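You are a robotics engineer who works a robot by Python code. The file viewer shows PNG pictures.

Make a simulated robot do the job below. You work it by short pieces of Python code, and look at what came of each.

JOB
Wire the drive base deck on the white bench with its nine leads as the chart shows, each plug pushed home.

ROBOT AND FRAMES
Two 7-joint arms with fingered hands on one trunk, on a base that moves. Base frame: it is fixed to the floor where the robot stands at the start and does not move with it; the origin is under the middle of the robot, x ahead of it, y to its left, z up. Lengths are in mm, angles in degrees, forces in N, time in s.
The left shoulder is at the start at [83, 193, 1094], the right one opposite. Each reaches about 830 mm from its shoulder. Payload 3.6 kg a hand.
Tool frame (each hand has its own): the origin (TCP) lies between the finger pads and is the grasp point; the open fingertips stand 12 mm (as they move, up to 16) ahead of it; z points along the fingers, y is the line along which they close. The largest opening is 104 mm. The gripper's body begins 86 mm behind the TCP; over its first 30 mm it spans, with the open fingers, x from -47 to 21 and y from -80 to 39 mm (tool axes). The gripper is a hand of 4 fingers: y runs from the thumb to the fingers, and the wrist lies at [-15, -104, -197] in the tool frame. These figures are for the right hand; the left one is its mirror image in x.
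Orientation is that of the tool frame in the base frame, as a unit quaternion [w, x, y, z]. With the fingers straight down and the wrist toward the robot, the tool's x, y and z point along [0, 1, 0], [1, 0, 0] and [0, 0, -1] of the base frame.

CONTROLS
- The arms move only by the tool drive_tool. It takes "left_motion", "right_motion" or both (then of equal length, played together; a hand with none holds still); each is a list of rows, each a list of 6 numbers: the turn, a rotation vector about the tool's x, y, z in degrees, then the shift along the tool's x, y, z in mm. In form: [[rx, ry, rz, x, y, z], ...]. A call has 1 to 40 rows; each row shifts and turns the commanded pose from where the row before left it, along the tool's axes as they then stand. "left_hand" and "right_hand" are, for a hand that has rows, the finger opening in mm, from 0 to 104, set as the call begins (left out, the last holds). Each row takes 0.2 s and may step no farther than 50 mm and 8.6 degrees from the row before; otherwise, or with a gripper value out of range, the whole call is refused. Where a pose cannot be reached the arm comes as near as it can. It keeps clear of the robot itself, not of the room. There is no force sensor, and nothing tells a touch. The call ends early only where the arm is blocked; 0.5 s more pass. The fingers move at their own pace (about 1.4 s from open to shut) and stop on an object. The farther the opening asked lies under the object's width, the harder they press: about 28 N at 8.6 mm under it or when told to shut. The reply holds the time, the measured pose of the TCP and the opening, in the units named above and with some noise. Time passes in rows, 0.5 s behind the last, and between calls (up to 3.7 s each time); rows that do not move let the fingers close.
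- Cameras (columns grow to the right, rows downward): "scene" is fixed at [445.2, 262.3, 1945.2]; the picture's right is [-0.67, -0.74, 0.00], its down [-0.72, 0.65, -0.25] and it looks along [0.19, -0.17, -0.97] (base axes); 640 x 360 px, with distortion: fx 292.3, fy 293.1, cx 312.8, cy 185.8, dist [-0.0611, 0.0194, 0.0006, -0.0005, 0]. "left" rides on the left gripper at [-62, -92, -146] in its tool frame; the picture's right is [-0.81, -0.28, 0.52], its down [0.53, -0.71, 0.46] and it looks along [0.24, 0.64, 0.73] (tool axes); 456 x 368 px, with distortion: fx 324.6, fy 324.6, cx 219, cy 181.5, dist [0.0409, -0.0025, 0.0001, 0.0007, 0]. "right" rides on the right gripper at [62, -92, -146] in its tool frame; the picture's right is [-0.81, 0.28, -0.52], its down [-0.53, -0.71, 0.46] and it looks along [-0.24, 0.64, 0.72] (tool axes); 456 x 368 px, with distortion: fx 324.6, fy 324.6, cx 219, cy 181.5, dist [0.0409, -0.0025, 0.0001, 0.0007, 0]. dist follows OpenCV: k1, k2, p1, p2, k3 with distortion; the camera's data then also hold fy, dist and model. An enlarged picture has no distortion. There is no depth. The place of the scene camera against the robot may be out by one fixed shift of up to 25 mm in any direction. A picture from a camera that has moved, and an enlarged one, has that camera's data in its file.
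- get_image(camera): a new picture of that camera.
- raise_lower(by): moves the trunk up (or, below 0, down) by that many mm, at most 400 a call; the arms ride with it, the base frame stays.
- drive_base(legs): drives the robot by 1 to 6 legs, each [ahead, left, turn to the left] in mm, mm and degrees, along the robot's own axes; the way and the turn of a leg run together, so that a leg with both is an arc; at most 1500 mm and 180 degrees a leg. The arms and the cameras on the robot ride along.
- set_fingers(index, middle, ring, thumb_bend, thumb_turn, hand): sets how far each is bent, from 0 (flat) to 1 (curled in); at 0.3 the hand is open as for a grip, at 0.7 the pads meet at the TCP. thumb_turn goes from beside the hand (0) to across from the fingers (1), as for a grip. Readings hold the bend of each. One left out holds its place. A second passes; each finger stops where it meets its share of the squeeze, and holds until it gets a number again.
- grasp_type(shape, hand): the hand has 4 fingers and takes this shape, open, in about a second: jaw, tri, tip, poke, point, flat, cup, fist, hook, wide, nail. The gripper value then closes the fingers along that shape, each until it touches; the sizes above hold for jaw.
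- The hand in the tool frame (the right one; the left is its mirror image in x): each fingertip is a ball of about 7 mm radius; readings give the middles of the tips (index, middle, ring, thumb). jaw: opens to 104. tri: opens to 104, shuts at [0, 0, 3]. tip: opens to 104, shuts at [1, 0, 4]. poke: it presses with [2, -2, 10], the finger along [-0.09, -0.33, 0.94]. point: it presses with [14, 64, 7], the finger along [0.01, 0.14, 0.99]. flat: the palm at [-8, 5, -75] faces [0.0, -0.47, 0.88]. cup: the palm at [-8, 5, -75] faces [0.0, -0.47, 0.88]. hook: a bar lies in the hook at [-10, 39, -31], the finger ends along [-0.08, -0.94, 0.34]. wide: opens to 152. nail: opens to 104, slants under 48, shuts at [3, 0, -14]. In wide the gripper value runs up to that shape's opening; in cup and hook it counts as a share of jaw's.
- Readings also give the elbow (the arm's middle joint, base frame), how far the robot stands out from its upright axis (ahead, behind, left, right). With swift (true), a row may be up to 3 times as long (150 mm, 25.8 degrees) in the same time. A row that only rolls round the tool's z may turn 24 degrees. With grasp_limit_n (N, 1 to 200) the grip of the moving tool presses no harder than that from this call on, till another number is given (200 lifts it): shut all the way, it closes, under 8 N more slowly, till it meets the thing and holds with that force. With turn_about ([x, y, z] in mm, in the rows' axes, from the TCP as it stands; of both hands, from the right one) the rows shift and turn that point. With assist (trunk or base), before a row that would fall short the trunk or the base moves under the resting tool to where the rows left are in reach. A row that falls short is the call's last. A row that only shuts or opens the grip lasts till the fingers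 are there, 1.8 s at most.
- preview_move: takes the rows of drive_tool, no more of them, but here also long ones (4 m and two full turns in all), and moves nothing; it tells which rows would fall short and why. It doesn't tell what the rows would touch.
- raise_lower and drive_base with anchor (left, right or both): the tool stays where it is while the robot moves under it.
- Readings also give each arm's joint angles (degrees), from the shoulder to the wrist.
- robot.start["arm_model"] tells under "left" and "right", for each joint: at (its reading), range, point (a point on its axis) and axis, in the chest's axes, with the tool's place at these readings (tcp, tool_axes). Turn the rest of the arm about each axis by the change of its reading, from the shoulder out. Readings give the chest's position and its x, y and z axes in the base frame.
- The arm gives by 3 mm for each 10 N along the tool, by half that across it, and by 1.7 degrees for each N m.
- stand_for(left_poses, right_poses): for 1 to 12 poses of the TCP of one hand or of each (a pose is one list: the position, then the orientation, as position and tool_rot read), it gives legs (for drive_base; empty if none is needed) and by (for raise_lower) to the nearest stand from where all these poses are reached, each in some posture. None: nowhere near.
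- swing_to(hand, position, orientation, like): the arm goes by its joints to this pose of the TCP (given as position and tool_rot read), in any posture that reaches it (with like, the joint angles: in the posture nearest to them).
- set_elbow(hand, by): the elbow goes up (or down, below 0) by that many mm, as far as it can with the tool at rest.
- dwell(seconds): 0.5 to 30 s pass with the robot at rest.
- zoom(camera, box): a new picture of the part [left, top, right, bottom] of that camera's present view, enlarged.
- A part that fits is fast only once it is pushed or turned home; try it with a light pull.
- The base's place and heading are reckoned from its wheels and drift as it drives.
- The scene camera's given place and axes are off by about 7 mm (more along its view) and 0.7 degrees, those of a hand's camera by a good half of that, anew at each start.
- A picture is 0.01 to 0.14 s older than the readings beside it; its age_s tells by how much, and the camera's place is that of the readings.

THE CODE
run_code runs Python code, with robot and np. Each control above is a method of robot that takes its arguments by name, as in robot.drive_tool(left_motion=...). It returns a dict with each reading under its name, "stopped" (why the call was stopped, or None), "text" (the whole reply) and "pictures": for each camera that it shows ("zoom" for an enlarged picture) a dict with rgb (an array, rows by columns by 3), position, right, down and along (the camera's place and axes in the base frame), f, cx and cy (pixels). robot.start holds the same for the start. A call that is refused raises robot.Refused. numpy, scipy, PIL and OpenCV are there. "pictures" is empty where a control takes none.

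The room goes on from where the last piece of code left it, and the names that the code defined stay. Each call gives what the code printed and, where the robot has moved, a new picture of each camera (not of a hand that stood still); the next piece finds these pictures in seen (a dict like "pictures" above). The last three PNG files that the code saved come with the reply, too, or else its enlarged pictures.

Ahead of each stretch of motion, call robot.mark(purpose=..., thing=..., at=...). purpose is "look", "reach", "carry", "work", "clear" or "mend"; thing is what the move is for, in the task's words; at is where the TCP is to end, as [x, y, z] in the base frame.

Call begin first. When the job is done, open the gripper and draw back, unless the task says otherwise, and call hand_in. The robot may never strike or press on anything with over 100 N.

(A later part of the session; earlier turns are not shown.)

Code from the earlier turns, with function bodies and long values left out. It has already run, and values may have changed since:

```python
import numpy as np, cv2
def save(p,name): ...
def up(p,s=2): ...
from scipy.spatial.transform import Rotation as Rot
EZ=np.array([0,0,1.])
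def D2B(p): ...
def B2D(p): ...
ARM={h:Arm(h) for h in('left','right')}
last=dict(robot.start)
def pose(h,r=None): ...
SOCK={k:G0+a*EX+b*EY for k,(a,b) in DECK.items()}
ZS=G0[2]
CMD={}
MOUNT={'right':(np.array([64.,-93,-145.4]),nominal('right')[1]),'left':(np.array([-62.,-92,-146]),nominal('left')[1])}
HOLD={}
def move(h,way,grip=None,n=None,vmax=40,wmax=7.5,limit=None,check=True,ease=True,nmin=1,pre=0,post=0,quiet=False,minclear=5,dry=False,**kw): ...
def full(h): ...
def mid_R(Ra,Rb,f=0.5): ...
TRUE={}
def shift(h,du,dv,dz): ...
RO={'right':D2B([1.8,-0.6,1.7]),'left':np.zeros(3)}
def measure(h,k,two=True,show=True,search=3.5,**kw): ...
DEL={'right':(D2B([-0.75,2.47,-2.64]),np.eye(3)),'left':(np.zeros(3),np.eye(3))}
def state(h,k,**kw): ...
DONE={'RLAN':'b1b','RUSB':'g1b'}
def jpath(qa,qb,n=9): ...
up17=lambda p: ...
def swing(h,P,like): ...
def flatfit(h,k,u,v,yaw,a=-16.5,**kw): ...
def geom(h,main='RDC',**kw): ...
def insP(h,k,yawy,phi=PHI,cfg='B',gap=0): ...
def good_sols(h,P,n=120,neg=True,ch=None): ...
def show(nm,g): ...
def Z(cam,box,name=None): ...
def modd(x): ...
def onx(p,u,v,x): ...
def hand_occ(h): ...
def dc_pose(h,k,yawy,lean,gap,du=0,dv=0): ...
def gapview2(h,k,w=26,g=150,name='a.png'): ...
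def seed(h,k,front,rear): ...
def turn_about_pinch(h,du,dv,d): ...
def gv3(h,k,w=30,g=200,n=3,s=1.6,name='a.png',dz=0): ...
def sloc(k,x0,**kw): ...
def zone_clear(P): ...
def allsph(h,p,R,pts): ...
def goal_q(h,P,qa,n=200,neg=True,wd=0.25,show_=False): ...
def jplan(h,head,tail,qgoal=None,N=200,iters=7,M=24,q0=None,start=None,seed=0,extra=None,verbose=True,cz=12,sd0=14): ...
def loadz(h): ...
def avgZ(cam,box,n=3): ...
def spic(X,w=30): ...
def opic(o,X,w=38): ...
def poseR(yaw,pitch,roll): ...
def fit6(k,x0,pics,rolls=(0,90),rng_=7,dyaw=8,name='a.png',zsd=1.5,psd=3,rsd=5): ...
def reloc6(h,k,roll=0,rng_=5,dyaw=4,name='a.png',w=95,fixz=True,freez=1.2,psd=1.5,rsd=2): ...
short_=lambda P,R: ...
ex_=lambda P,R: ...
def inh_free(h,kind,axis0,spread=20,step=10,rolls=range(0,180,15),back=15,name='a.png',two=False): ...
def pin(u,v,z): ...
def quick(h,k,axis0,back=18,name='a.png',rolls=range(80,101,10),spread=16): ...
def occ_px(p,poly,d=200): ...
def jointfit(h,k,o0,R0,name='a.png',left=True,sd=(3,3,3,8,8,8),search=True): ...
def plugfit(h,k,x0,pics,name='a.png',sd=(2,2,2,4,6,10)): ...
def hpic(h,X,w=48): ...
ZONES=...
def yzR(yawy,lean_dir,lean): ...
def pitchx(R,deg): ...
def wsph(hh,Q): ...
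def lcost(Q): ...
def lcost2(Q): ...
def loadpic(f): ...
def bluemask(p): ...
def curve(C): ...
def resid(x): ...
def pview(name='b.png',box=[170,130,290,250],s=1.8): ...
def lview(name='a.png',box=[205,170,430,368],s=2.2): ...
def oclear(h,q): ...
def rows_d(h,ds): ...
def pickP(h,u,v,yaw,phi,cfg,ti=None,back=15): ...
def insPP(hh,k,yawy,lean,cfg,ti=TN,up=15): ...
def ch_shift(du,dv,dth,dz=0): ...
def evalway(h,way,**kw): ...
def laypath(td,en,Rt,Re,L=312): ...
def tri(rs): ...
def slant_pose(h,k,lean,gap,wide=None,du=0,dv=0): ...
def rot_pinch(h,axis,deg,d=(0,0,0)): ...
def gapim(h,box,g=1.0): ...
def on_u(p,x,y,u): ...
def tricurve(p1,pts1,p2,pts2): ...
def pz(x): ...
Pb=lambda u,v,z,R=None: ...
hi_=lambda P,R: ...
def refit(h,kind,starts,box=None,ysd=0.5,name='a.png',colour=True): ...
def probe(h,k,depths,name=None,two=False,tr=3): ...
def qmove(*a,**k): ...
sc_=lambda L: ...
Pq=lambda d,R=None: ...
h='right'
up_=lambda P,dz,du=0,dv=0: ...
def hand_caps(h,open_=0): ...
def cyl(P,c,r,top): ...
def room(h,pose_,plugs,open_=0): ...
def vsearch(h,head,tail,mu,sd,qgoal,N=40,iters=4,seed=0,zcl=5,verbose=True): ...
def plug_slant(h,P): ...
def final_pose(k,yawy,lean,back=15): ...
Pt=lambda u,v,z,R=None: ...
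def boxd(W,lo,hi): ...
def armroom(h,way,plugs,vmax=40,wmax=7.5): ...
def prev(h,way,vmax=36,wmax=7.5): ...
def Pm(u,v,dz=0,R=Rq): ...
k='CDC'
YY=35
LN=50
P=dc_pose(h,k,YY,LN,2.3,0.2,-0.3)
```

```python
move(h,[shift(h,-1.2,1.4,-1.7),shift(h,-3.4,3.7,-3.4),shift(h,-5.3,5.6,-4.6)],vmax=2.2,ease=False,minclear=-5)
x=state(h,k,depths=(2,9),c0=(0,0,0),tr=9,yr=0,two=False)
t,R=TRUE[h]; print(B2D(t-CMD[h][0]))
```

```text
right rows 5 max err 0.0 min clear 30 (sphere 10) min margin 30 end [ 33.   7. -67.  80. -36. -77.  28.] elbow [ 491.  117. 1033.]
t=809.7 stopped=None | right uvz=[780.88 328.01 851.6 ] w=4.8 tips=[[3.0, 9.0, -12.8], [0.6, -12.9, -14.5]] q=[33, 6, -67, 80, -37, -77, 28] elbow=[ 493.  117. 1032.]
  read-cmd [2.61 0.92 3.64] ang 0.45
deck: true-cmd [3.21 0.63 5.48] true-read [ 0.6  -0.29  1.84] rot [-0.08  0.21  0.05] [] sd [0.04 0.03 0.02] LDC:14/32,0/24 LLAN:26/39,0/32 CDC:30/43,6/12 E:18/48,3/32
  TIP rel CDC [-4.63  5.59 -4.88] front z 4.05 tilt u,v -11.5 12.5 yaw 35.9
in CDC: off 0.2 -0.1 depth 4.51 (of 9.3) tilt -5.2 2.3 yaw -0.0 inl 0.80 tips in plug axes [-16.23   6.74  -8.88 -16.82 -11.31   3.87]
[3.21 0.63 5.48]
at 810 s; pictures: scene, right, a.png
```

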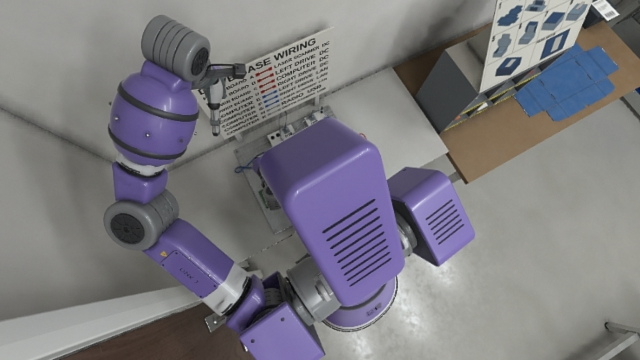

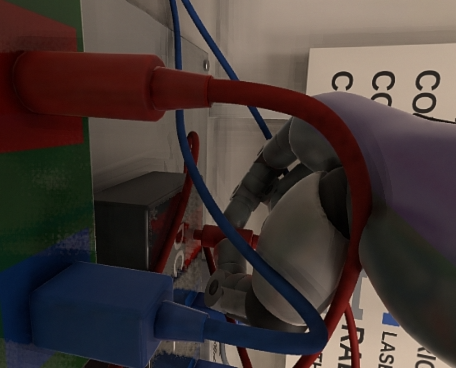

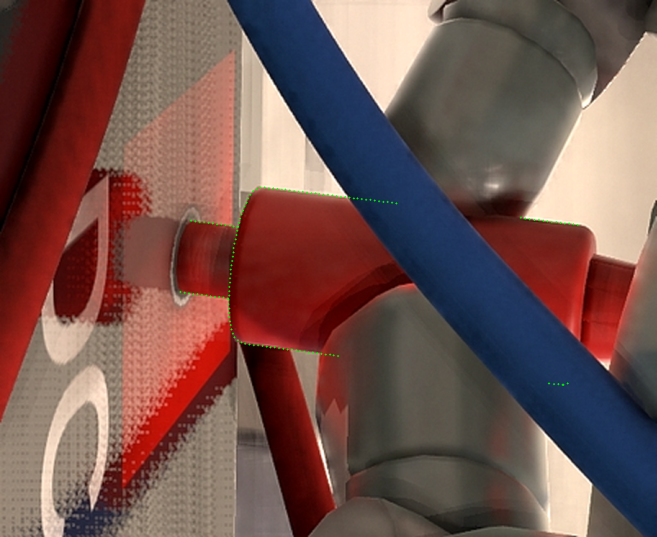

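```python
move(h,[shift(h,-1.6,-0.5,-5.0)],vmax=1.7,ease=False,minclear=-5,limit=200,pre=1)
x=state(h,k,depths=(4,9.6),c0=(0,0,0),tr=6,yr=0,two=False); t,R=TRUE[h]; print(B2D(t-CMD[h][0]))
```

```text
right rows 4 max err 0.0 min clear 25 (sphere 10) min margin 29 end [ 32.   6. -67.  79. -37. -76.  29.] elbow [ 490.  118. 1032.]
t=811.0 stopped=None | right uvz=[778.53 327.1  847.8 ] w=3.1 tips=[[2.8, 8.2, -12.1], [0.3, -11.9, -15.2]] q=[33, 6, -67, 79, -37, -77, 28] elbow=[ 490.  115. 1033.]
  read-cmd [1.86 0.51 4.84] ang 0.50
deck: true-cmd [3.55 1.43 6.38] true-read [1.69 0.93 1.54] rot [-0.15  0.19 -0.05] [] sd [0.04 0.04 0.02] LDC:22/41,0/24 LLAN:29/42,0/32 CDC:21/41,1/4 E:12/38,0/26 DUSB:2/24,0/14
  TIP rel CDC [-1.44  0.4  -8.61] front z 0.70 tilt u,v -5.0 2.3 yaw 0.1
in CDC: off -0.0 0.1 depth 8.38 (of 9.3) tilt -2.7 0.2 yaw 0.0 inl 0.66 tips in plug axes [-15.61   6.48  -7.23 -17.56 -10.74   3.71]
[3.55 1.43 6.38]
at 811 s; pictures: scene, right, a.png
```

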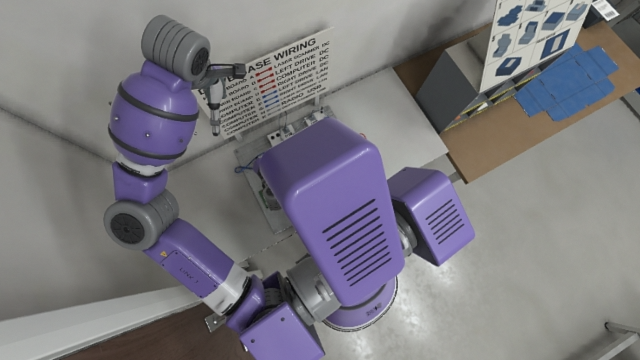

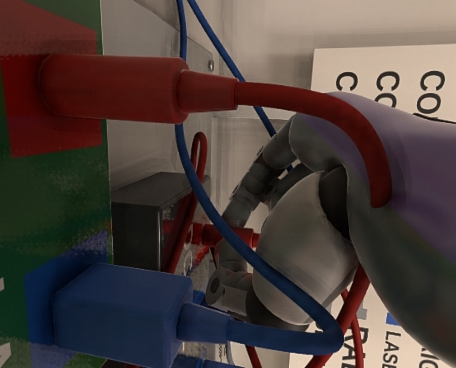

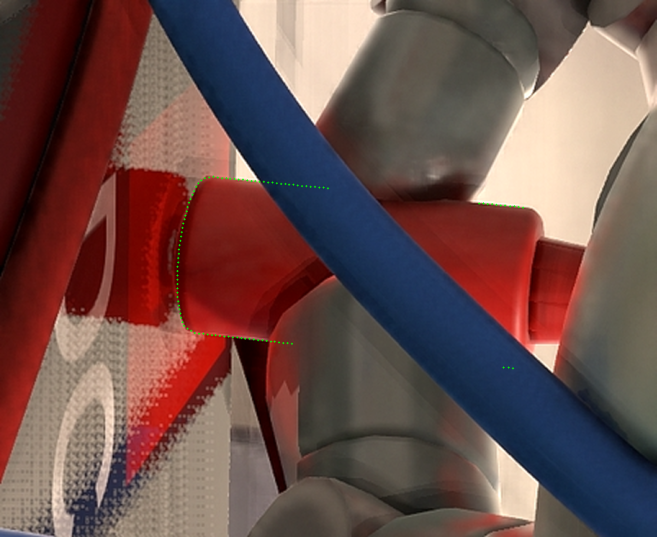

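```python
import inspect
print(h,k, DONE)
gapim(h,[170,208,214,252])
```

```text
right CDC {'RLAN': 'b1b', 'RUSB': 'g1b', 'H': 'g1a', 'RDC': 'r2a', 'D': 'r2b', 'SLAN': 'b2a', 'G': 'b2b', 'F': 'b1a', 'DUSB': 'g2b', 'K': 'g2a', 'E': 'b3a', 'LLAN': 'b3b', 'SDC': 'r3a', 'A': 'r3b', 'LDC': 'r4b', 'B': 'r4a', 'C': 'r1a'}
at 811 s; pictures: 5814_zoom.png, 5815_zoom.png
```

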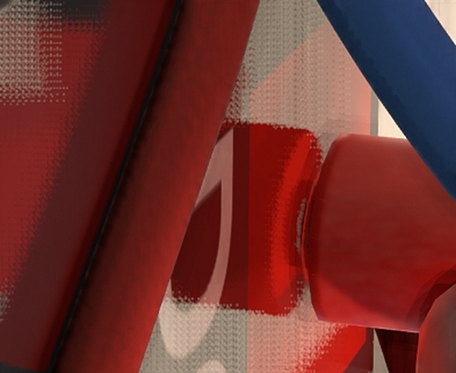

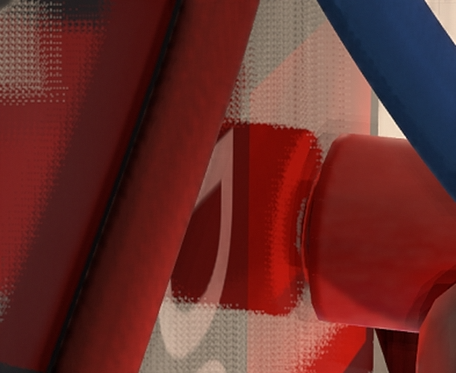

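```python
w=shift(h,-0.8,-0.3,-4.5)
robot.mark(purpose='work',thing='red plug pushed home in COMPUTER DC',at=[float(x) for x in w[0]])
r=move(h,[w],vmax=3,post=2,minclear=-5)
g=gapim(h,[170,208,214,252]); 
f=full(h)
save(np.concatenate([g,f['rgb']],1) if g.shape[0]==f['rgb'].shape[0] else g,'a')
print(r['text'][:600])
```

```text
right rows 2 max err 0.0 min clear 20 (sphere 10) min margin 29 end [ 32.   6. -67.  78. -37. -76.  30.] elbow [ 488.  119. 1031.]
t=811.9 stopped=None | right uvz=[778.24 327.44 847.  ] w=3.1 tips=[[2.8, 8.2, -12.1], [1.1, -10.7, -15.5]] q=[32, 6, -67, 78, -38, -77, 29] elbow=[ 491.  117. 1032.]
  read-cmd [2.37 1.14 8.54] ang 0.71
Traceback (most recent call last):
  File "code585", line 6, in <module>
    save(np.concatenate([g,f['rgb']],1) if g.shape[0]==f['rgb'].shape[0] else g,'a')
    ~~~~^^^^^^^^^^^^^^^^^^^^^^^^^^^^^^^^^^^^^^^^^^^^^^^^^^^^^^^^^^^^^^^^^^^^^^^^^^^^
  File "code1", line 9, in save
    Image.fromarray(p['rgb'] if isinstance(p,dict) else p).save(name)
    ~~~~~~~~~~~~~~~~~~~~~~~~~~~~~~~~~~~~~~~~~~~~~~~~~~~~~~~~~~~^^^^^^
ValueError: unknown file extension:
at 812 s; pictures: scene, 5818_zoom.png, 5819_zoom.png
```

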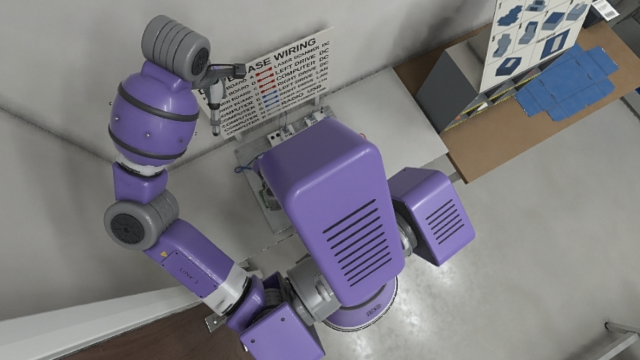

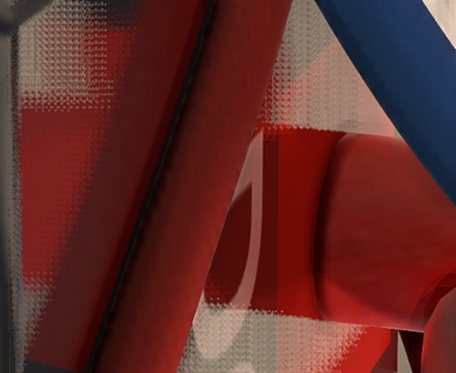

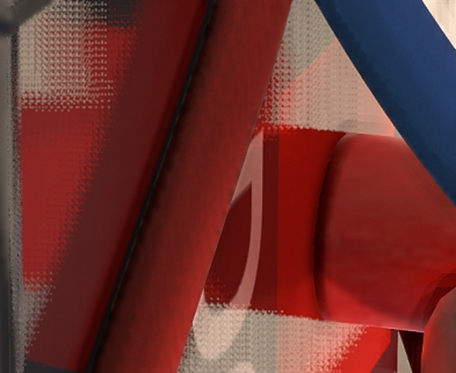

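```python
g0=g
w=shift(h,1.5,1.0,8.0)
robot.mark(purpose='work',thing='light pull on the red plug in COMPUTER DC',at=[float(x) for x in w[0]])
r=move(h,[w],vmax=4,post=2,minclear=-5)
g=gapim(h,[170,208,214,252]); 
f=full(h)
save(np.concatenate([g0,g],1),'a.png'); save(up(f,2),'b.png')
```

```text
right rows 4 max err 0.0 min clear 22 (sphere 10) min margin 29 end [ 33.   6. -67.  79. -37. -77.  29.] elbow [ 490.  118. 1032.]
t=813.2 stopped=None | right uvz=[778.05 326.57 847.3 ] w=1.4 tips=[[4.0, 9.2, -11.8], [1.9, -11.3, -15.5]] q=[33, 6, -67, 79, -37, -77, 28] elbow=[ 491.  119. 1030.]
  read-cmd [ 0.68 -0.73  0.84] ang 0.49
at 813 s; pictures: scene, a.png, b.png
```

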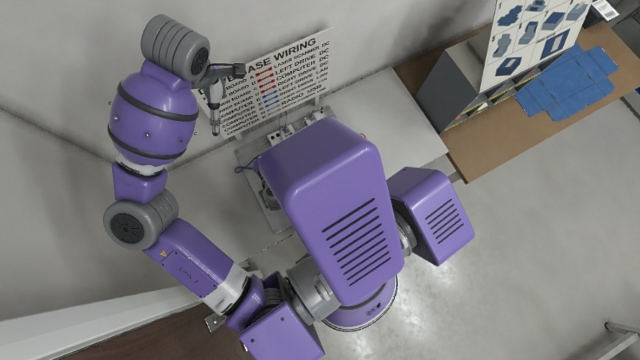

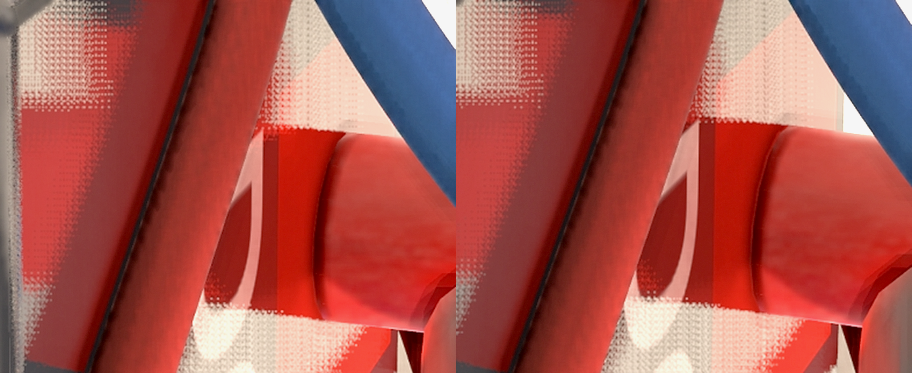

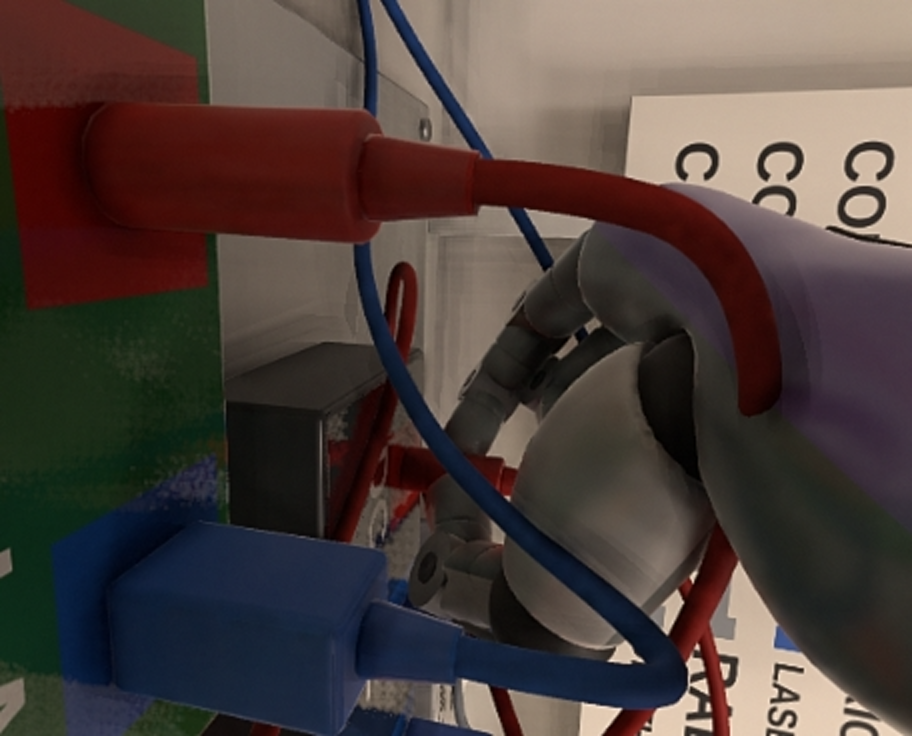

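```python
print(r['text'][:2500])
t,R=pose(h)
P=D2B([773,334,839.07]) if False else None
import numpy as np
print(SOCK['CDC'], RO[h])
s=np.array([SOCK['CDC'][0],SOCK['CDC'][1],ZS]) if len(SOCK['CDC'])==2 else np.array(SOCK['CDC'])
for dz in (0,10,20,28,40):
    print(dz, np.round(R.T@(D2B(s+[0,0,dz])-t-RO[h]),1))
```

```text
t: 813.2
left_position: [805.3, 203.1, 1379.5]
left_tool_rot: [-0.195, 0.876, 0.439, -0.029]
left_gripper_width: 103.7
left_shape: jaw
left_bend: [0.3, 0.3, 0.3, 0.3, 0.97]
left_fingertips: [[-6.5, 57.9, 3.6], [10.9, 58.5, 4.3], [27.5, 59.9, 0.0], [0.2, -59.3, 1.9]]
left_joint angles: [119.3, 17.8, -64.9, 77.8, 90.2, -115.3, 30.3]
left_elbow: [699.3, 433.0, 1433.5]
right_position: [834.7, 123.6, 847.3]
right_tool_rot: [0.365, 0.526, 0.736, -0.221]
right_gripper_width: 1.4
right_shape: nail
right_bend: [0.74, 1.0, 1.0, 0.5, 1.0]
right_fingertips: [[4.0, 9.2, -11.8], [-7.7, -2.0, -59.0], [-25.2, -3.8, -65.7], [1.9, -11.3, -15.5]]
right_joint angles: [32.6, 5.8, -66.8, 79.0, -37.1, -77.0, 28.2]
right_elbow: [504.8, -6.2, 1030.3]
right joints allow a turn about the tool's z of: [50.0, -120.0]
trunk travel left (down, up): [-533.0, 3.0]
robot x, y, heading: [383.8, 210.8, -7.5]
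stands out: [504.0, 260.0, 339.0, 268.0]
chest position: [371.0, 211.8, 1311.6]
chest axes: [[0.9824, -0.1307, -0.1337], [0.1319, 0.9913, 0.0001], [0.1325, -0.0177, 0.991]]
[831.8  132.41 839.07] [ 1.6  -1.03  1.7 ]
0 [-115.6  -68.3  149.1]
10 [-123.3  -67.8  142.8]
20 [-131.   -67.2  136.4]
28 [-137.1  -66.7  131.3]
40 [-146.3  -66.   123.7]
at 813 s; pictures: none, as the robot has not moved
```

```python
s=np.array(SOCK['CDC'])
for dz in (0,10,20,28,40,50,60):
    print(dz, np.round(R.T@(s+[0,0,dz]-t-RO[h]),1))
print(np.round(R.T@np.array([0,0,1.]),2))
zz=avgZ(h,[190,170,330,310],2)
save(up({'rgb':(np.clip(zz['rgb'].astype(float)*1.6,0,255)).astype(np.uint8)},2),'a.png')
lview('l.png',[130,100,330,260],2) if False else None
```

```text
0 [14.5 -1.4 -2. ]
10 [ 6.8 -0.8 -8.4]
20 [ -0.9  -0.2 -14.7]
28 [ -7.1   0.3 -19.8]
40 [-16.3   1.  -27.5]
50 [-24.    1.6 -33.8]
60 [-31.7   2.2 -40.2]
[-0.77  0.06 -0.64]
at 813 s; pictures: a.png
```

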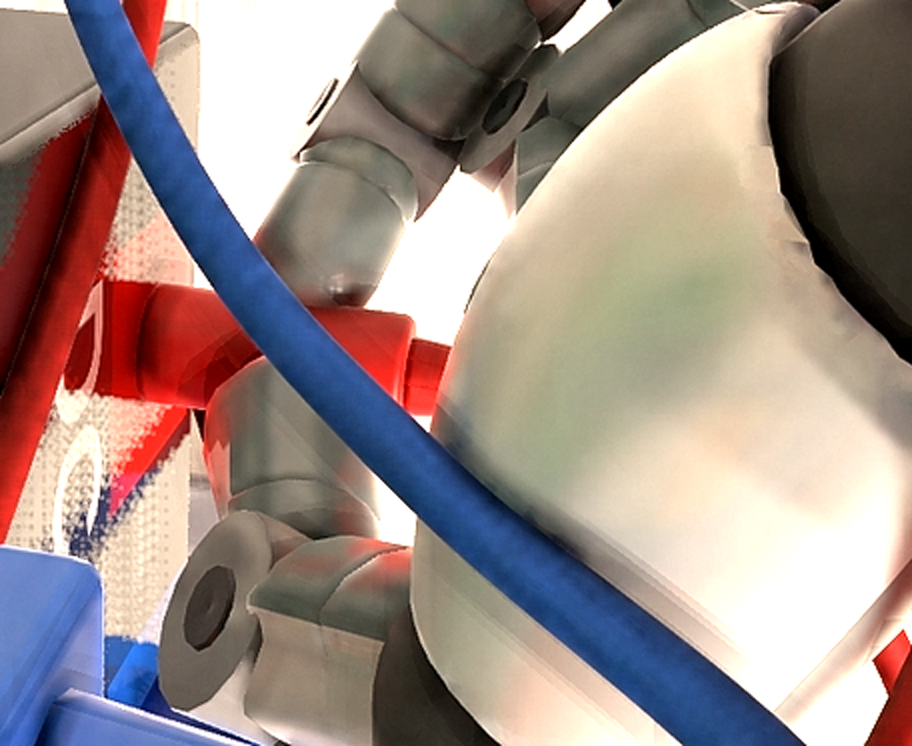

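```python
w=shift(h,0.0,0.5,-0.5)
robot.mark(purpose='clear',thing='red plug in COMPUTER DC',at=[float(x) for x in w[0]])
r=move(h,[w],vmax=5,grip=21,limit=10,post=3,minclear=-5)
g2=gapim(h,[166,204,218,256]); 
f=full(h)
save(np.concatenate([g,g2],1),'a.png'); save(up(f,2),'b.png')
```

```text
right rows 1 max err 0.0 min clear 28 (sphere 10) min margin 29 end [ 32.   6. -67.  80. -37. -77.  28.] elbow [ 490.  118. 1029.]
t=815.0 stopped=None | right uvz=[778.14 327.83 850.2 ] w=21.5 tips=[[2.3, 17.9, -13.7], [2.2, -19.1, -14.5]] q=[32, 6, -67, 79, -37, -77, 28] elbow=[ 491.  119. 1030.]
  read-cmd [0.77 0.03 4.24] ang 0.53
at 815 s; pictures: scene, right, a.png, b.png
```

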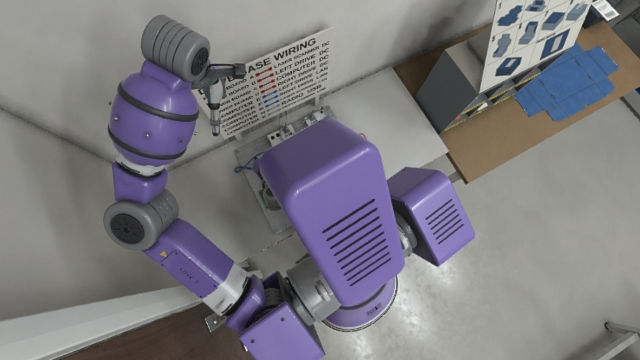

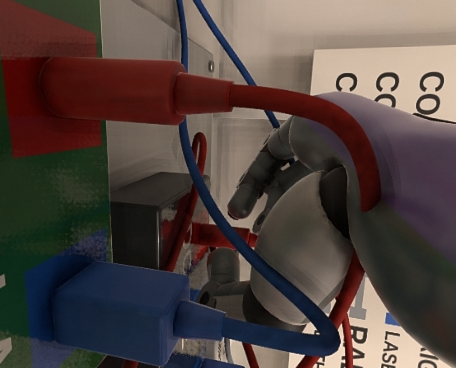

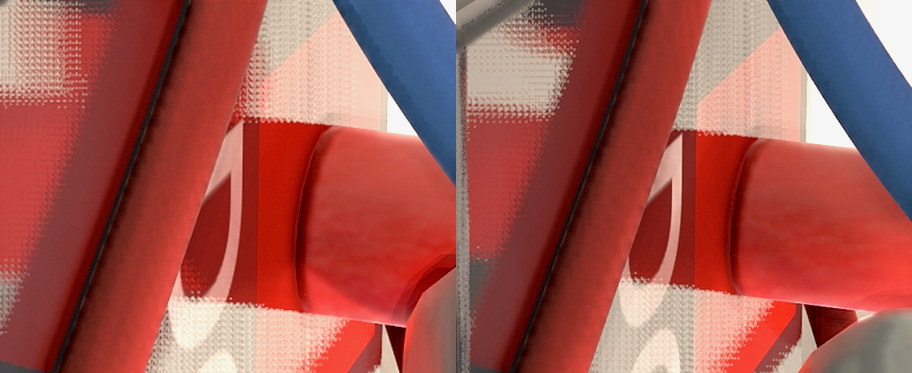

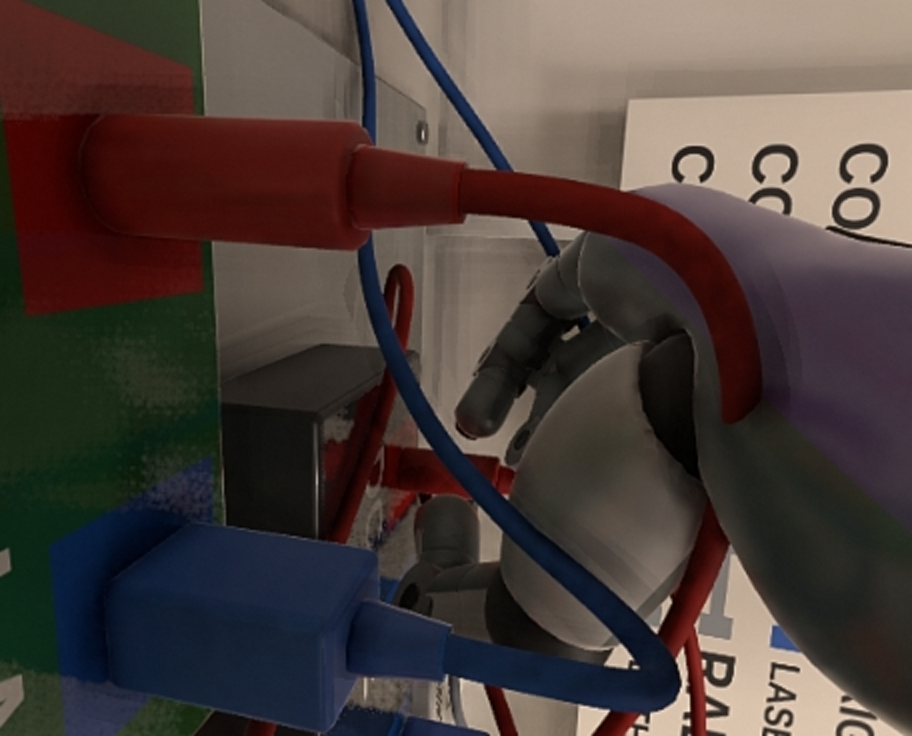

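```python
DONE['CDC']='r1b'; HOLD[h]=None
a=gapim(h,[10,45,110,135]); b=gapim(h,[20,250,130,350])
save(np.concatenate([a,b],1),'a.png')
lview('l.png',[205,170,430,368],2.2)
print(B2D(pose(h)[0]), a.shape)
```

```text
[778.14 327.83 850.2 ] (373, 456, 3)
at 815 s; pictures: a.png, l.png
```

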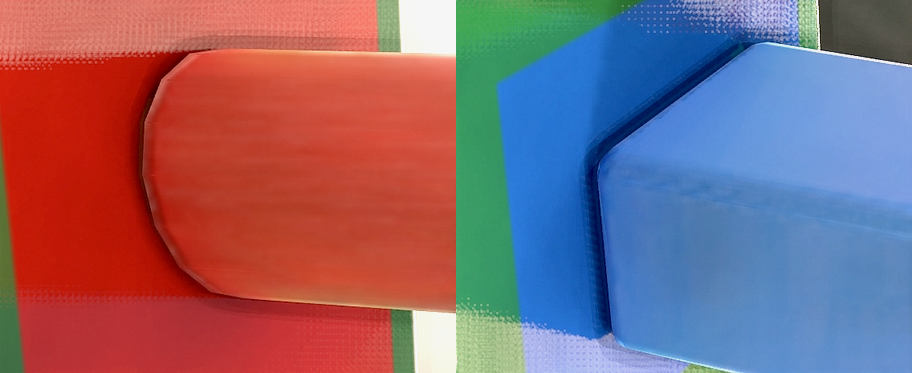

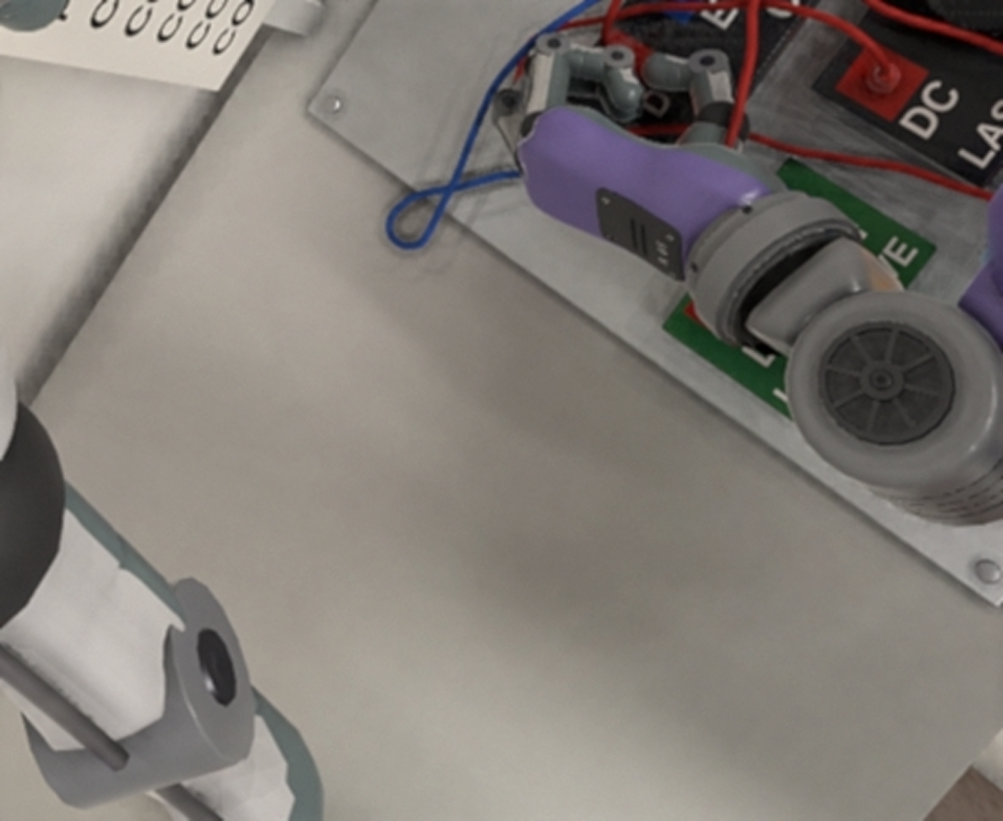

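```python
lview('l.png',[270,30,456,230],2.2)
lview('m.png',[300,120,420,217],2.2)
```

```text
at 815 s; pictures: l.png, m.png
```

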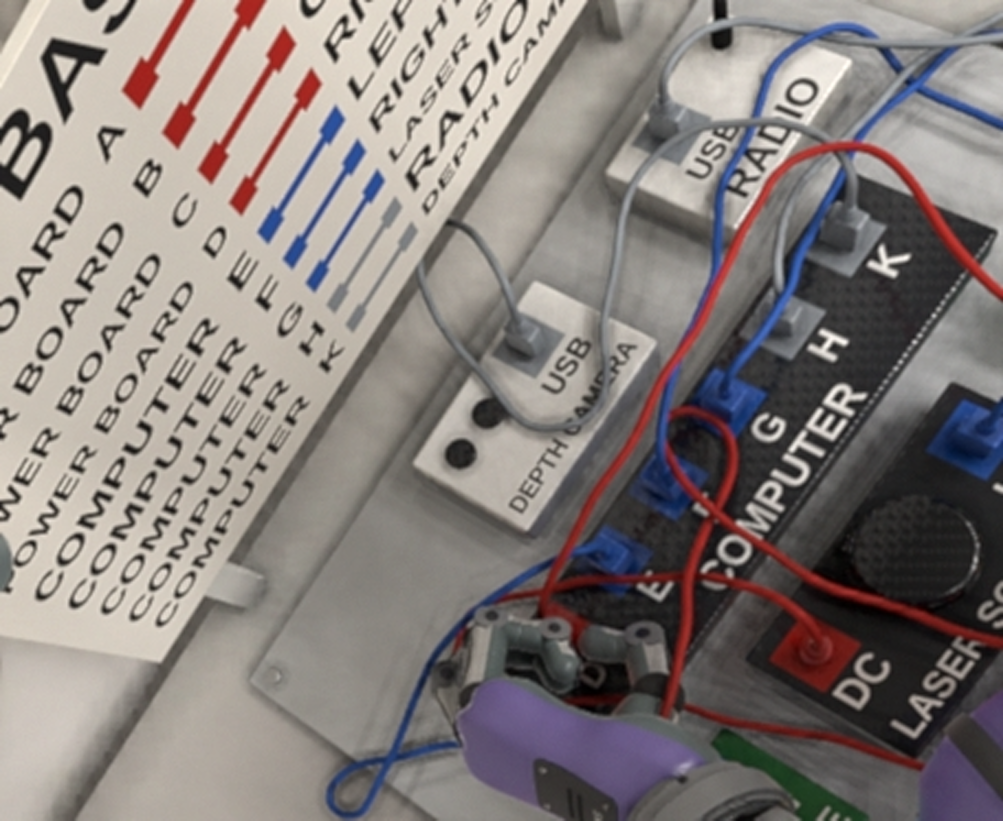

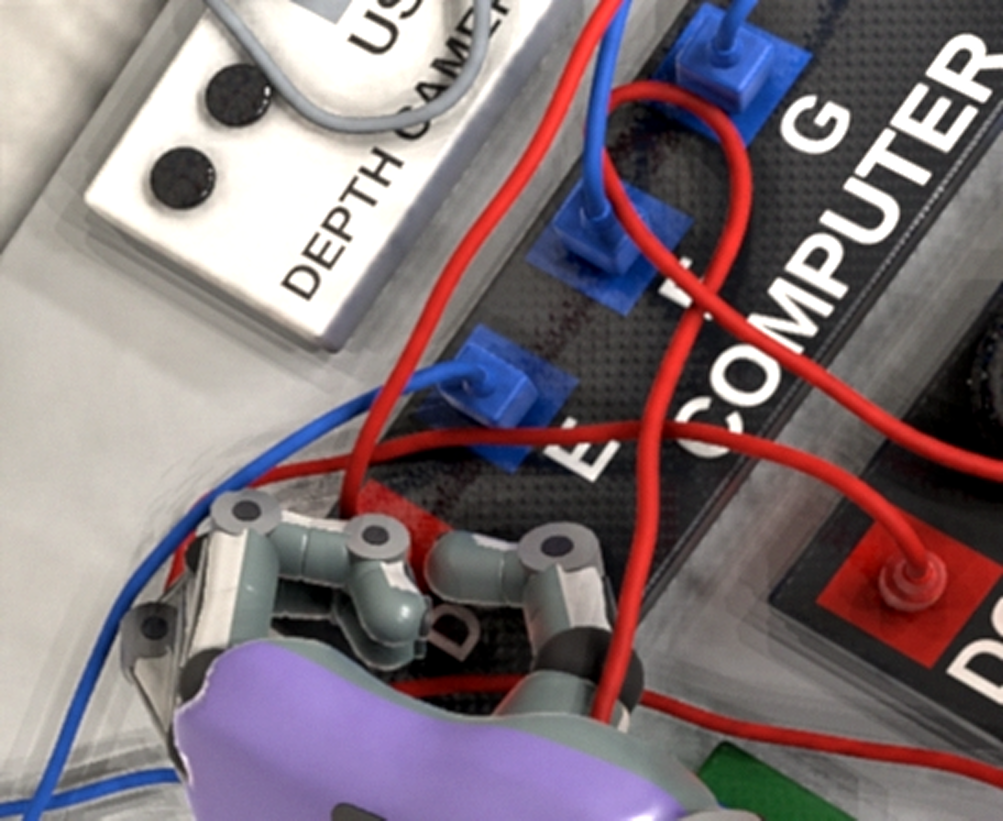

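```python
t,R=CMD[h]
print('tool z in deck',np.round(B2D(R[:,2]),2),'y',np.round(B2D(R[:,1]),2))
w1=(t-R[:,2]*35+np.array([0,0,8.]),R)
w2=(t-R[:,2]*85+np.array([0,0,30.]),R)
print(B2D(w1[0]),B2D(w2[0]))
prev(h,[w1,w2])
```

```text
tool z in deck [ 0.47 -0.61 -0.64] y [0.82 0.58 0.06]
[760.83 349.01 876.35] [737.21 379.33 930.33]
at 815 s; pictures: scene
```

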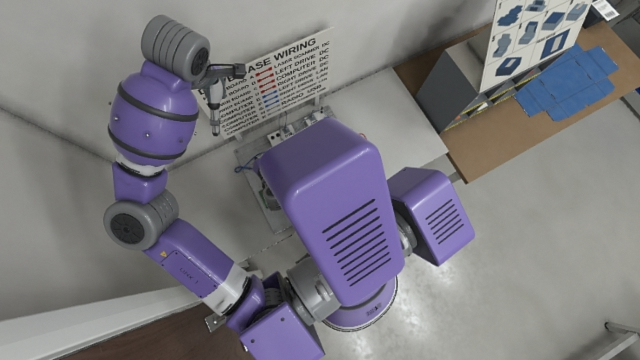

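```python
print(prev(h,[w1,w2]))
_=move(h,[w1,w2],dry=True,minclear=-5)
```

```text
every row is in reach
right rows 4 max err 0.0 min clear 43 (sphere 10) min margin 23 end [ 33.  -0. -67.  91. -38. -91.  17.] elbow [ 486.  153. 1033.]
at 815 s; pictures: scene
```

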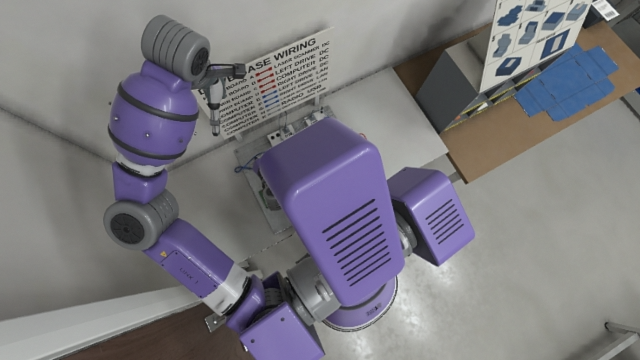

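```python
w1=(t-R[:,2]*32+np.array([0,0,4.]),R)
w2=(t-R[:,2]*72+np.array([0,0,12.]),R)
robot.mark(purpose='clear',thing='red plug in COMPUTER DC',at=[float(x) for x in w2[0]])
r=move(h,[w1,w2],vmax=18,minclear=-5)
f=full(h); save(up(f,2),'b.png'); lview('m.png',[290,100,456,270],2.2)
```

```text
right rows 6 max err 0.0 min clear 34 (sphere 10) min margin 24 end [ 32.   1. -68.  88. -38. -88.  21.] elbow [ 484.  146. 1031.]
t=816.7 stopped=None | right uvz=[744.51 374.14 903.7 ] w=21.3 tips=[[2.3, 17.9, -13.7], [2.2, -19.1, -14.5]] q=[33, 0, -68, 87, -38, -88, 22] elbow=[ 489.  146. 1034.]
  read-cmd [ 1.16  2.69 -0.32] ang 0.53
at 817 s; pictures: scene, right, b.png, m.png
```

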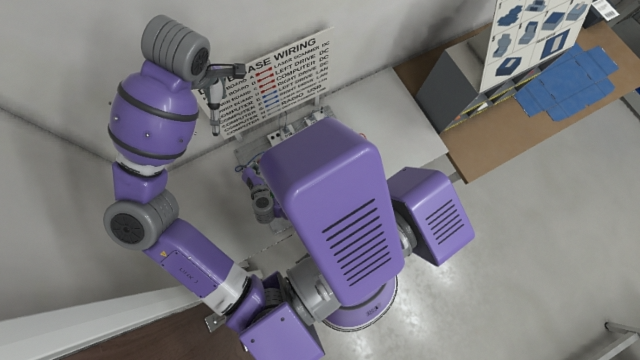

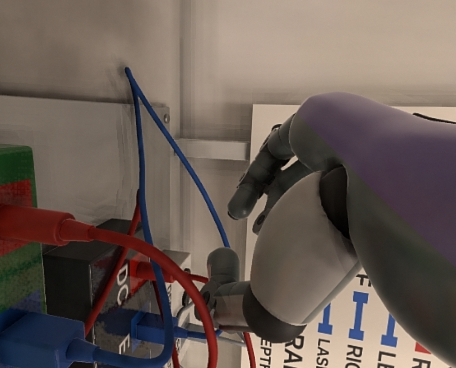

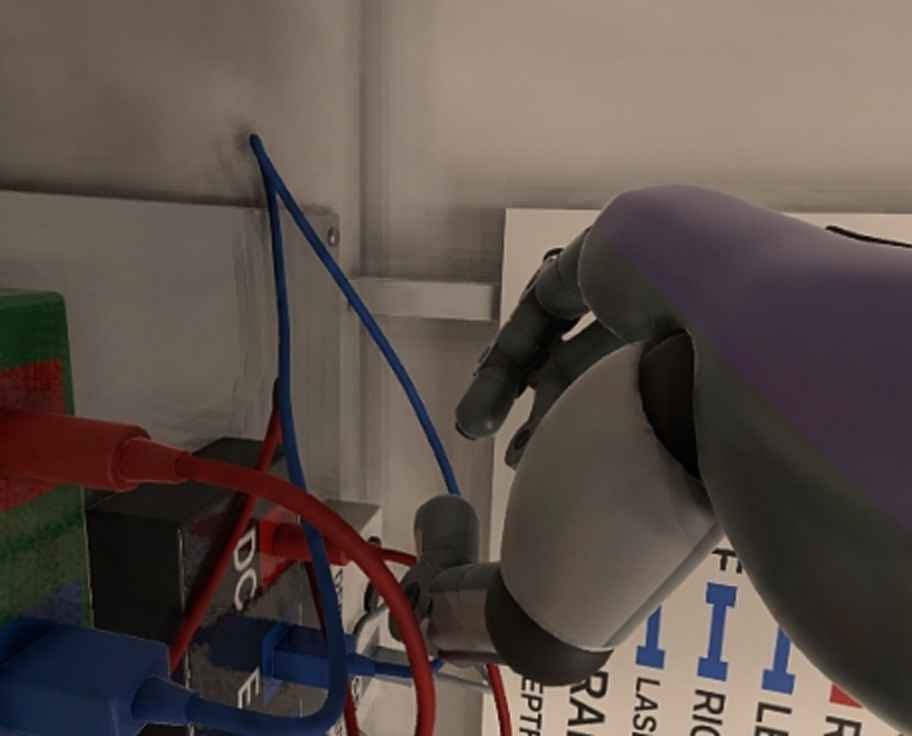

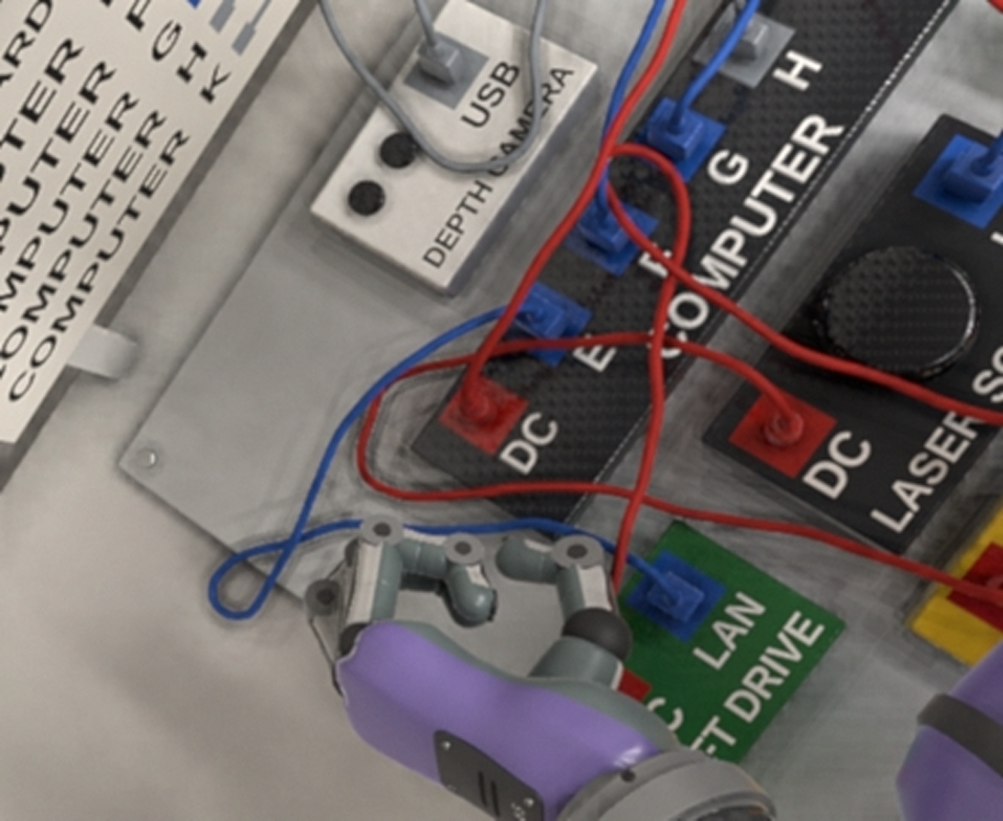

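```python
a=gapim(h,[118,250,168,290]); b=gapim(h,[118,305,178,353])
save(np.concatenate([a,b],1),'a.png')
```

```text
at 817 s; pictures: a.png
```

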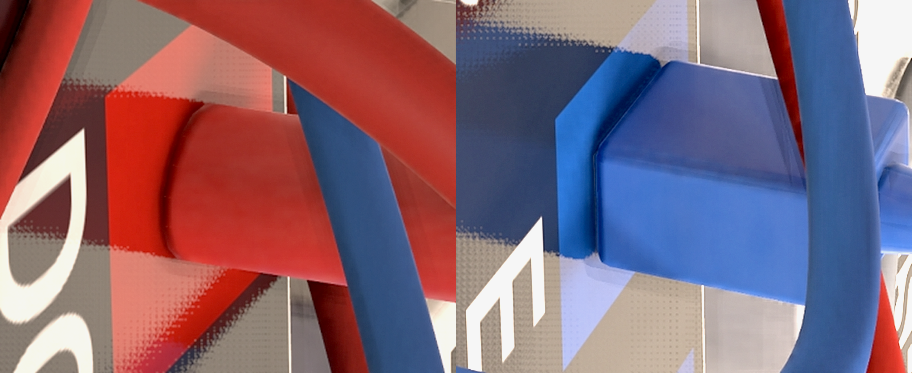

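```python
f=full(h); print(B2D(f['position']),np.round(B2D(f['along']),2),np.round(B2D(f['right']),2),np.round(B2D(f['down']),2))
A=ARM[h]; print(A.lo,A.hi); print(ZONES)
```

```text
[578.94 444.41 944.  ] [ 0.95 -0.21 -0.24] [0.25 0.03 0.97] [-0.19 -0.98  0.08]
[ -66.  -23. -147.    2. -164. -115. -172.] [170. 147. 147. 144. 164. 115. 172.]
[([570, -40, 0], [850, 120, 935]), ([570, 100, 0], [625, 175, 935]), ([755, 100, 0], [830, 260, 935]), ([660, 100, 0], [700, 180, 935]), ([850, 0, 0], [890, 120, 915]), ([760, 95, 0], [900, 265, 940]), ([760, 265, 0], [860, 420, 925]), ([660, 330, 0], [830, 440, 915]), ([600, 170, 0], [800, 420, 930]), ([570, 180, 0], [640, 310, 930])]
at 817 s; pictures: none, as the robot has not moved
```

```python
t,R=CMD[h]
def rotw(R,axis,deg): return Rot.from_rotvec(np.array(axis,float)/np.linalg.norm(axis)*np.radians(deg)).as_matrix()@R
hd=np.radians(last['robot x, y, heading'][2]); fw=np.array([np.cos(hd),np.sin(hd),0]); lf=np.array([-np.sin(hd),np.cos(hd),0])
def view(t,R,leg,show=True):
    tt=t+fw*leg[0]+lf*leg[1]; o=tt+R@MOUNT[h][0]; Rc=R@MOUNT[h][1]
    out={}
    for kk,C in SOCK.items():
        d=(C-o)@Rc; u,v=219+324.6*d[0]/d[2],181.5+324.6*d[1]/d[2]; D=np.linalg.norm(C-o); el=np.degrees(np.arcsin((o-C)[2]/D))
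        # hidden by another plug?
        hid=[]
        for k2,C2 in SOCK.items():
            if k2==kk: continue
            dd=(o-C); s=((C2-C)[:2]@dd[:2])/(dd[:2]@dd[:2]); P=C+s*dd
            if s>0 and np.linalg.norm((P-C2)[:2])<14 and P[2]<ZS+55: hid.append(k2)
        out[kk]=(round(u),round(v),round(D),round(el),hid)
    if show: print('cam',B2D(o).round(),'tcp',B2D(tt).round()); print(out)
    return out
for ln in (+8,-8):
    R2=rotw(R,R[:,1],ln); print(ln,np.round(B2D(R2[:,2]),2))
R2=rotw(rotw(R,R[:,1],-8),EZ,-4)
t2=D2B([735,385,972])
for leg in ([-260,-100],[-280,-120],[-300,-60]): view(t2,R2,leg)
print(evalway(h,[(D2B([738,381,935]),R),(t2,R2)]))
```

```text
8 [ 0.42 -0.52 -0.74]
-8 [ 0.51 -0.68 -0.53]
cam [327. 340. 989.] tcp [489. 255. 972.]
{'A': (98, 125, 305, 29, []), 'B': (98, 174, 316, 28, []), 'C': (97, 218, 331, 27, []), 'D': (97, 258, 352, 25, []), 'LDC': (144, 5, 383, 23, []), 'LLAN': (142, 55, 378, 23, []), 'SDC': (140, 125, 387, 23, ['A']), 'SLAN': (136, 215, 419, 21, ['C']), 'RLAN': (131, 270, 451, 19, ['D']), 'RDC': (130, 301, 479, 18, []), 'CDC': (171, 78, 471, 19, []), 'E': (168, 111, 473, 18, []), 'F': (166, 142, 480, 18, ['SDC']), 'G': (164, 171, 491, 18, []), 'H': (162, 198, 505, 17, []), 'K': (160, 224, 522, 17, ['SLAN']), 'DUSB': (183, 148, 575, 15, ['F']), 'RUSB': (177, 211, 611, 14, [])}
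cam [309. 318. 989.] tcp [471. 232. 972.]
{'A': (109, 99, 318, 28, []), 'B': (108, 146, 325, 28, []), 'C': (107, 190, 337, 26, []), 'D': (106, 231, 355, 25, []), 'LDC': (152, -15, 403, 22, []), 'LLAN': (149, 35, 395, 22, []), 'SDC': (147, 105, 400, 22, ['A']), 'SLAN': (142, 194, 425, 21, ['C']), 'RLAN': (138, 248, 453, 19, ['D']), 'RDC': (136, 279, 479, 18, []), 'CDC': (176, 62, 488, 18, []), 'E': (173, 95, 488, 18, []), 'F': (171, 125, 493, 18, []), 'G': (169, 154, 501, 17, []), 'H': (167, 181, 513, 17, []), 'K': (165, 207, 528, 16, ['SLAN']), 'DUSB': (187, 134, 587, 15, ['F']), 'RUSB': (181, 197, 619, 14, ['SLAN'])}
cam [282. 375. 989.] tcp [444. 290. 972.]
{'A': (121, 154, 351, 25, []), 'B': (120, 194, 364, 24, []), 'C': (118, 231, 382, 23, []), 'D': (117, 266, 404, 22, []), 'LDC': (158, 47, 419, 21, []), 'LLAN': (155, 89, 419, 21, []), 'SDC': (153, 149, 434, 20, ['A']), 'SLAN': (148, 226, 471, 19, ['C']), 'RLAN': (144, 274, 505, 17, ['D']), 'RDC': (142, 302, 533, 16, []), 'CDC': (178, 103, 515, 17, ['LLAN']), 'E': (176, 132, 520, 17, []), 'F': (174, 159, 529, 16, ['SDC']), 'G': (172, 185, 542, 16, []), 'H': (169, 209, 557, 16, []), 'K': (168, 233, 576, 15, ['SLAN']), 'DUSB': (188, 162, 624, 14, ['SDC', 'F']), 'RUSB': (183, 219, 665, 13, ['H'])}
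{'n': 4, 'err': np.float64(0.0), 'clear': 102, 'marg': 16, 'q6': 90, 'oc': 219, 'cam': 0, 'dq': 4, 'end': array([ 34.,  -7., -67.,  88., -46., -99.,  12.])}
at 817 s; pictures: none, as the robot has not moved
```

```python
res=[]
for a_ in range(-300,-199,10):
    for l_ in range(-200,41,10):
        o=view(t2,R2,[a_,l_],False)
        bad=[kk for kk,x in o.items() if x[4] or not(12<x[1]<345 and 10<x[0]<190)]
        wgt={'RDC':3,'D':3,'LDC':.3,'LLAN':.3,'CDC':.3,'E':.3,'A':2,'B':2,'C':2,'SDC':2}
        res.append((sum(wgt.get(b,1) for b in bad)+o['RDC'][2]/200,a_,l_,bad))
for x in sorted(res)[:12]: print(x)
```

```text
(4.23, -230, -180, ['LDC', 'LLAN', 'SLAN', 'CDC', 'E'])
(5.16, -210, -180, ['LDC', 'LLAN', 'SLAN', 'RLAN', 'CDC', 'E'])
(5.195, -220, -180, ['LDC', 'LLAN', 'SLAN', 'RLAN', 'CDC', 'E'])
(5.265000000000001, -240, -180, ['LDC', 'LLAN', 'SLAN', 'CDC', 'E', 'H'])
(5.995, -240, -170, ['LDC', 'LLAN', 'SDC', 'SLAN', 'E'])
(6.029999999999999, -250, -170, ['LDC', 'LLAN', 'SDC', 'SLAN', 'E'])
(6.035, -260, -180, ['LDC', 'LLAN', 'SLAN', 'E', 'H', 'RUSB'])
(6.07, -270, -180, ['LDC', 'LLAN', 'SLAN', 'E', 'H', 'RUSB'])
(6.11, -280, -180, ['LDC', 'LLAN', 'SLAN', 'E', 'H', 'RUSB'])
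(6.300000000000001, -250, -180, ['LDC', 'LLAN', 'SLAN', 'CDC', 'E', 'H', 'RUSB'])
(6.455, -300, -190, ['LDC', 'LLAN', 'CDC', 'E', 'H', 'DUSB', 'RUSB'])
(6.93, -220, -170, ['LDC', 'LLAN', 'SDC', 'SLAN', 'RLAN', 'E'])
at 817 s; pictures: none, as the robot has not moved
```

```python
t2=D2B([733,386,975])
wa=(D2B([738,381,936]),mid_R(R,R2,0.3)); wb=(t2,R2)
robot.mark(purpose='clear',thing='wired deck',at=[float(x) for x in t2])
r=move(h,[wa],vmax=20,ease=False)
if r is not None and not r['stopped']:
    r=move(h,[wb],vmax=12,grip=104,limit=200,post=1)
f=full(h); save(up(f,2),'b.png'); lview('m.png',[270,60,456,260],2.2)
```

```text
right rows 2 max err 0.0 min clear 101 (sphere 10) min margin 21 end [ 33.  -2. -68.  89. -40. -93.  17.] elbow [ 488.  162. 1036.]
t=817.6 stopped=None | right uvz=[739.15 382.99 935.8 ] w=21.3 tips=[[2.3, 17.9, -13.7], [2.2, -19.1, -14.5]] q=[36, -2, -70, 89, -37, -95, 20] elbow=[ 501.  163. 1040.]
  read-cmd [ 1.15  1.99 -0.2 ] ang 0.28
right rows 5 max err 0.0 min clear 118 (sphere 10) min margin 16 end [ 33.  -7. -67.  89. -47. -99.  11.] elbow [ 484.  188. 1040.]
t=818.9 stopped=None | right uvz=[732.85 387.05 975.2 ] w=98.0 tips=[[0.4, 58.2, 2.6], [0.7, -60.5, 1.5]] q=[45, -4, -79, 88, -32, -107, 21] elbow=[ 532.  177. 1069.]
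  read-cmd [-0.15  1.05  0.2 ] ang 0.24
at 819 s; pictures: scene, right, b.png, m.png
```

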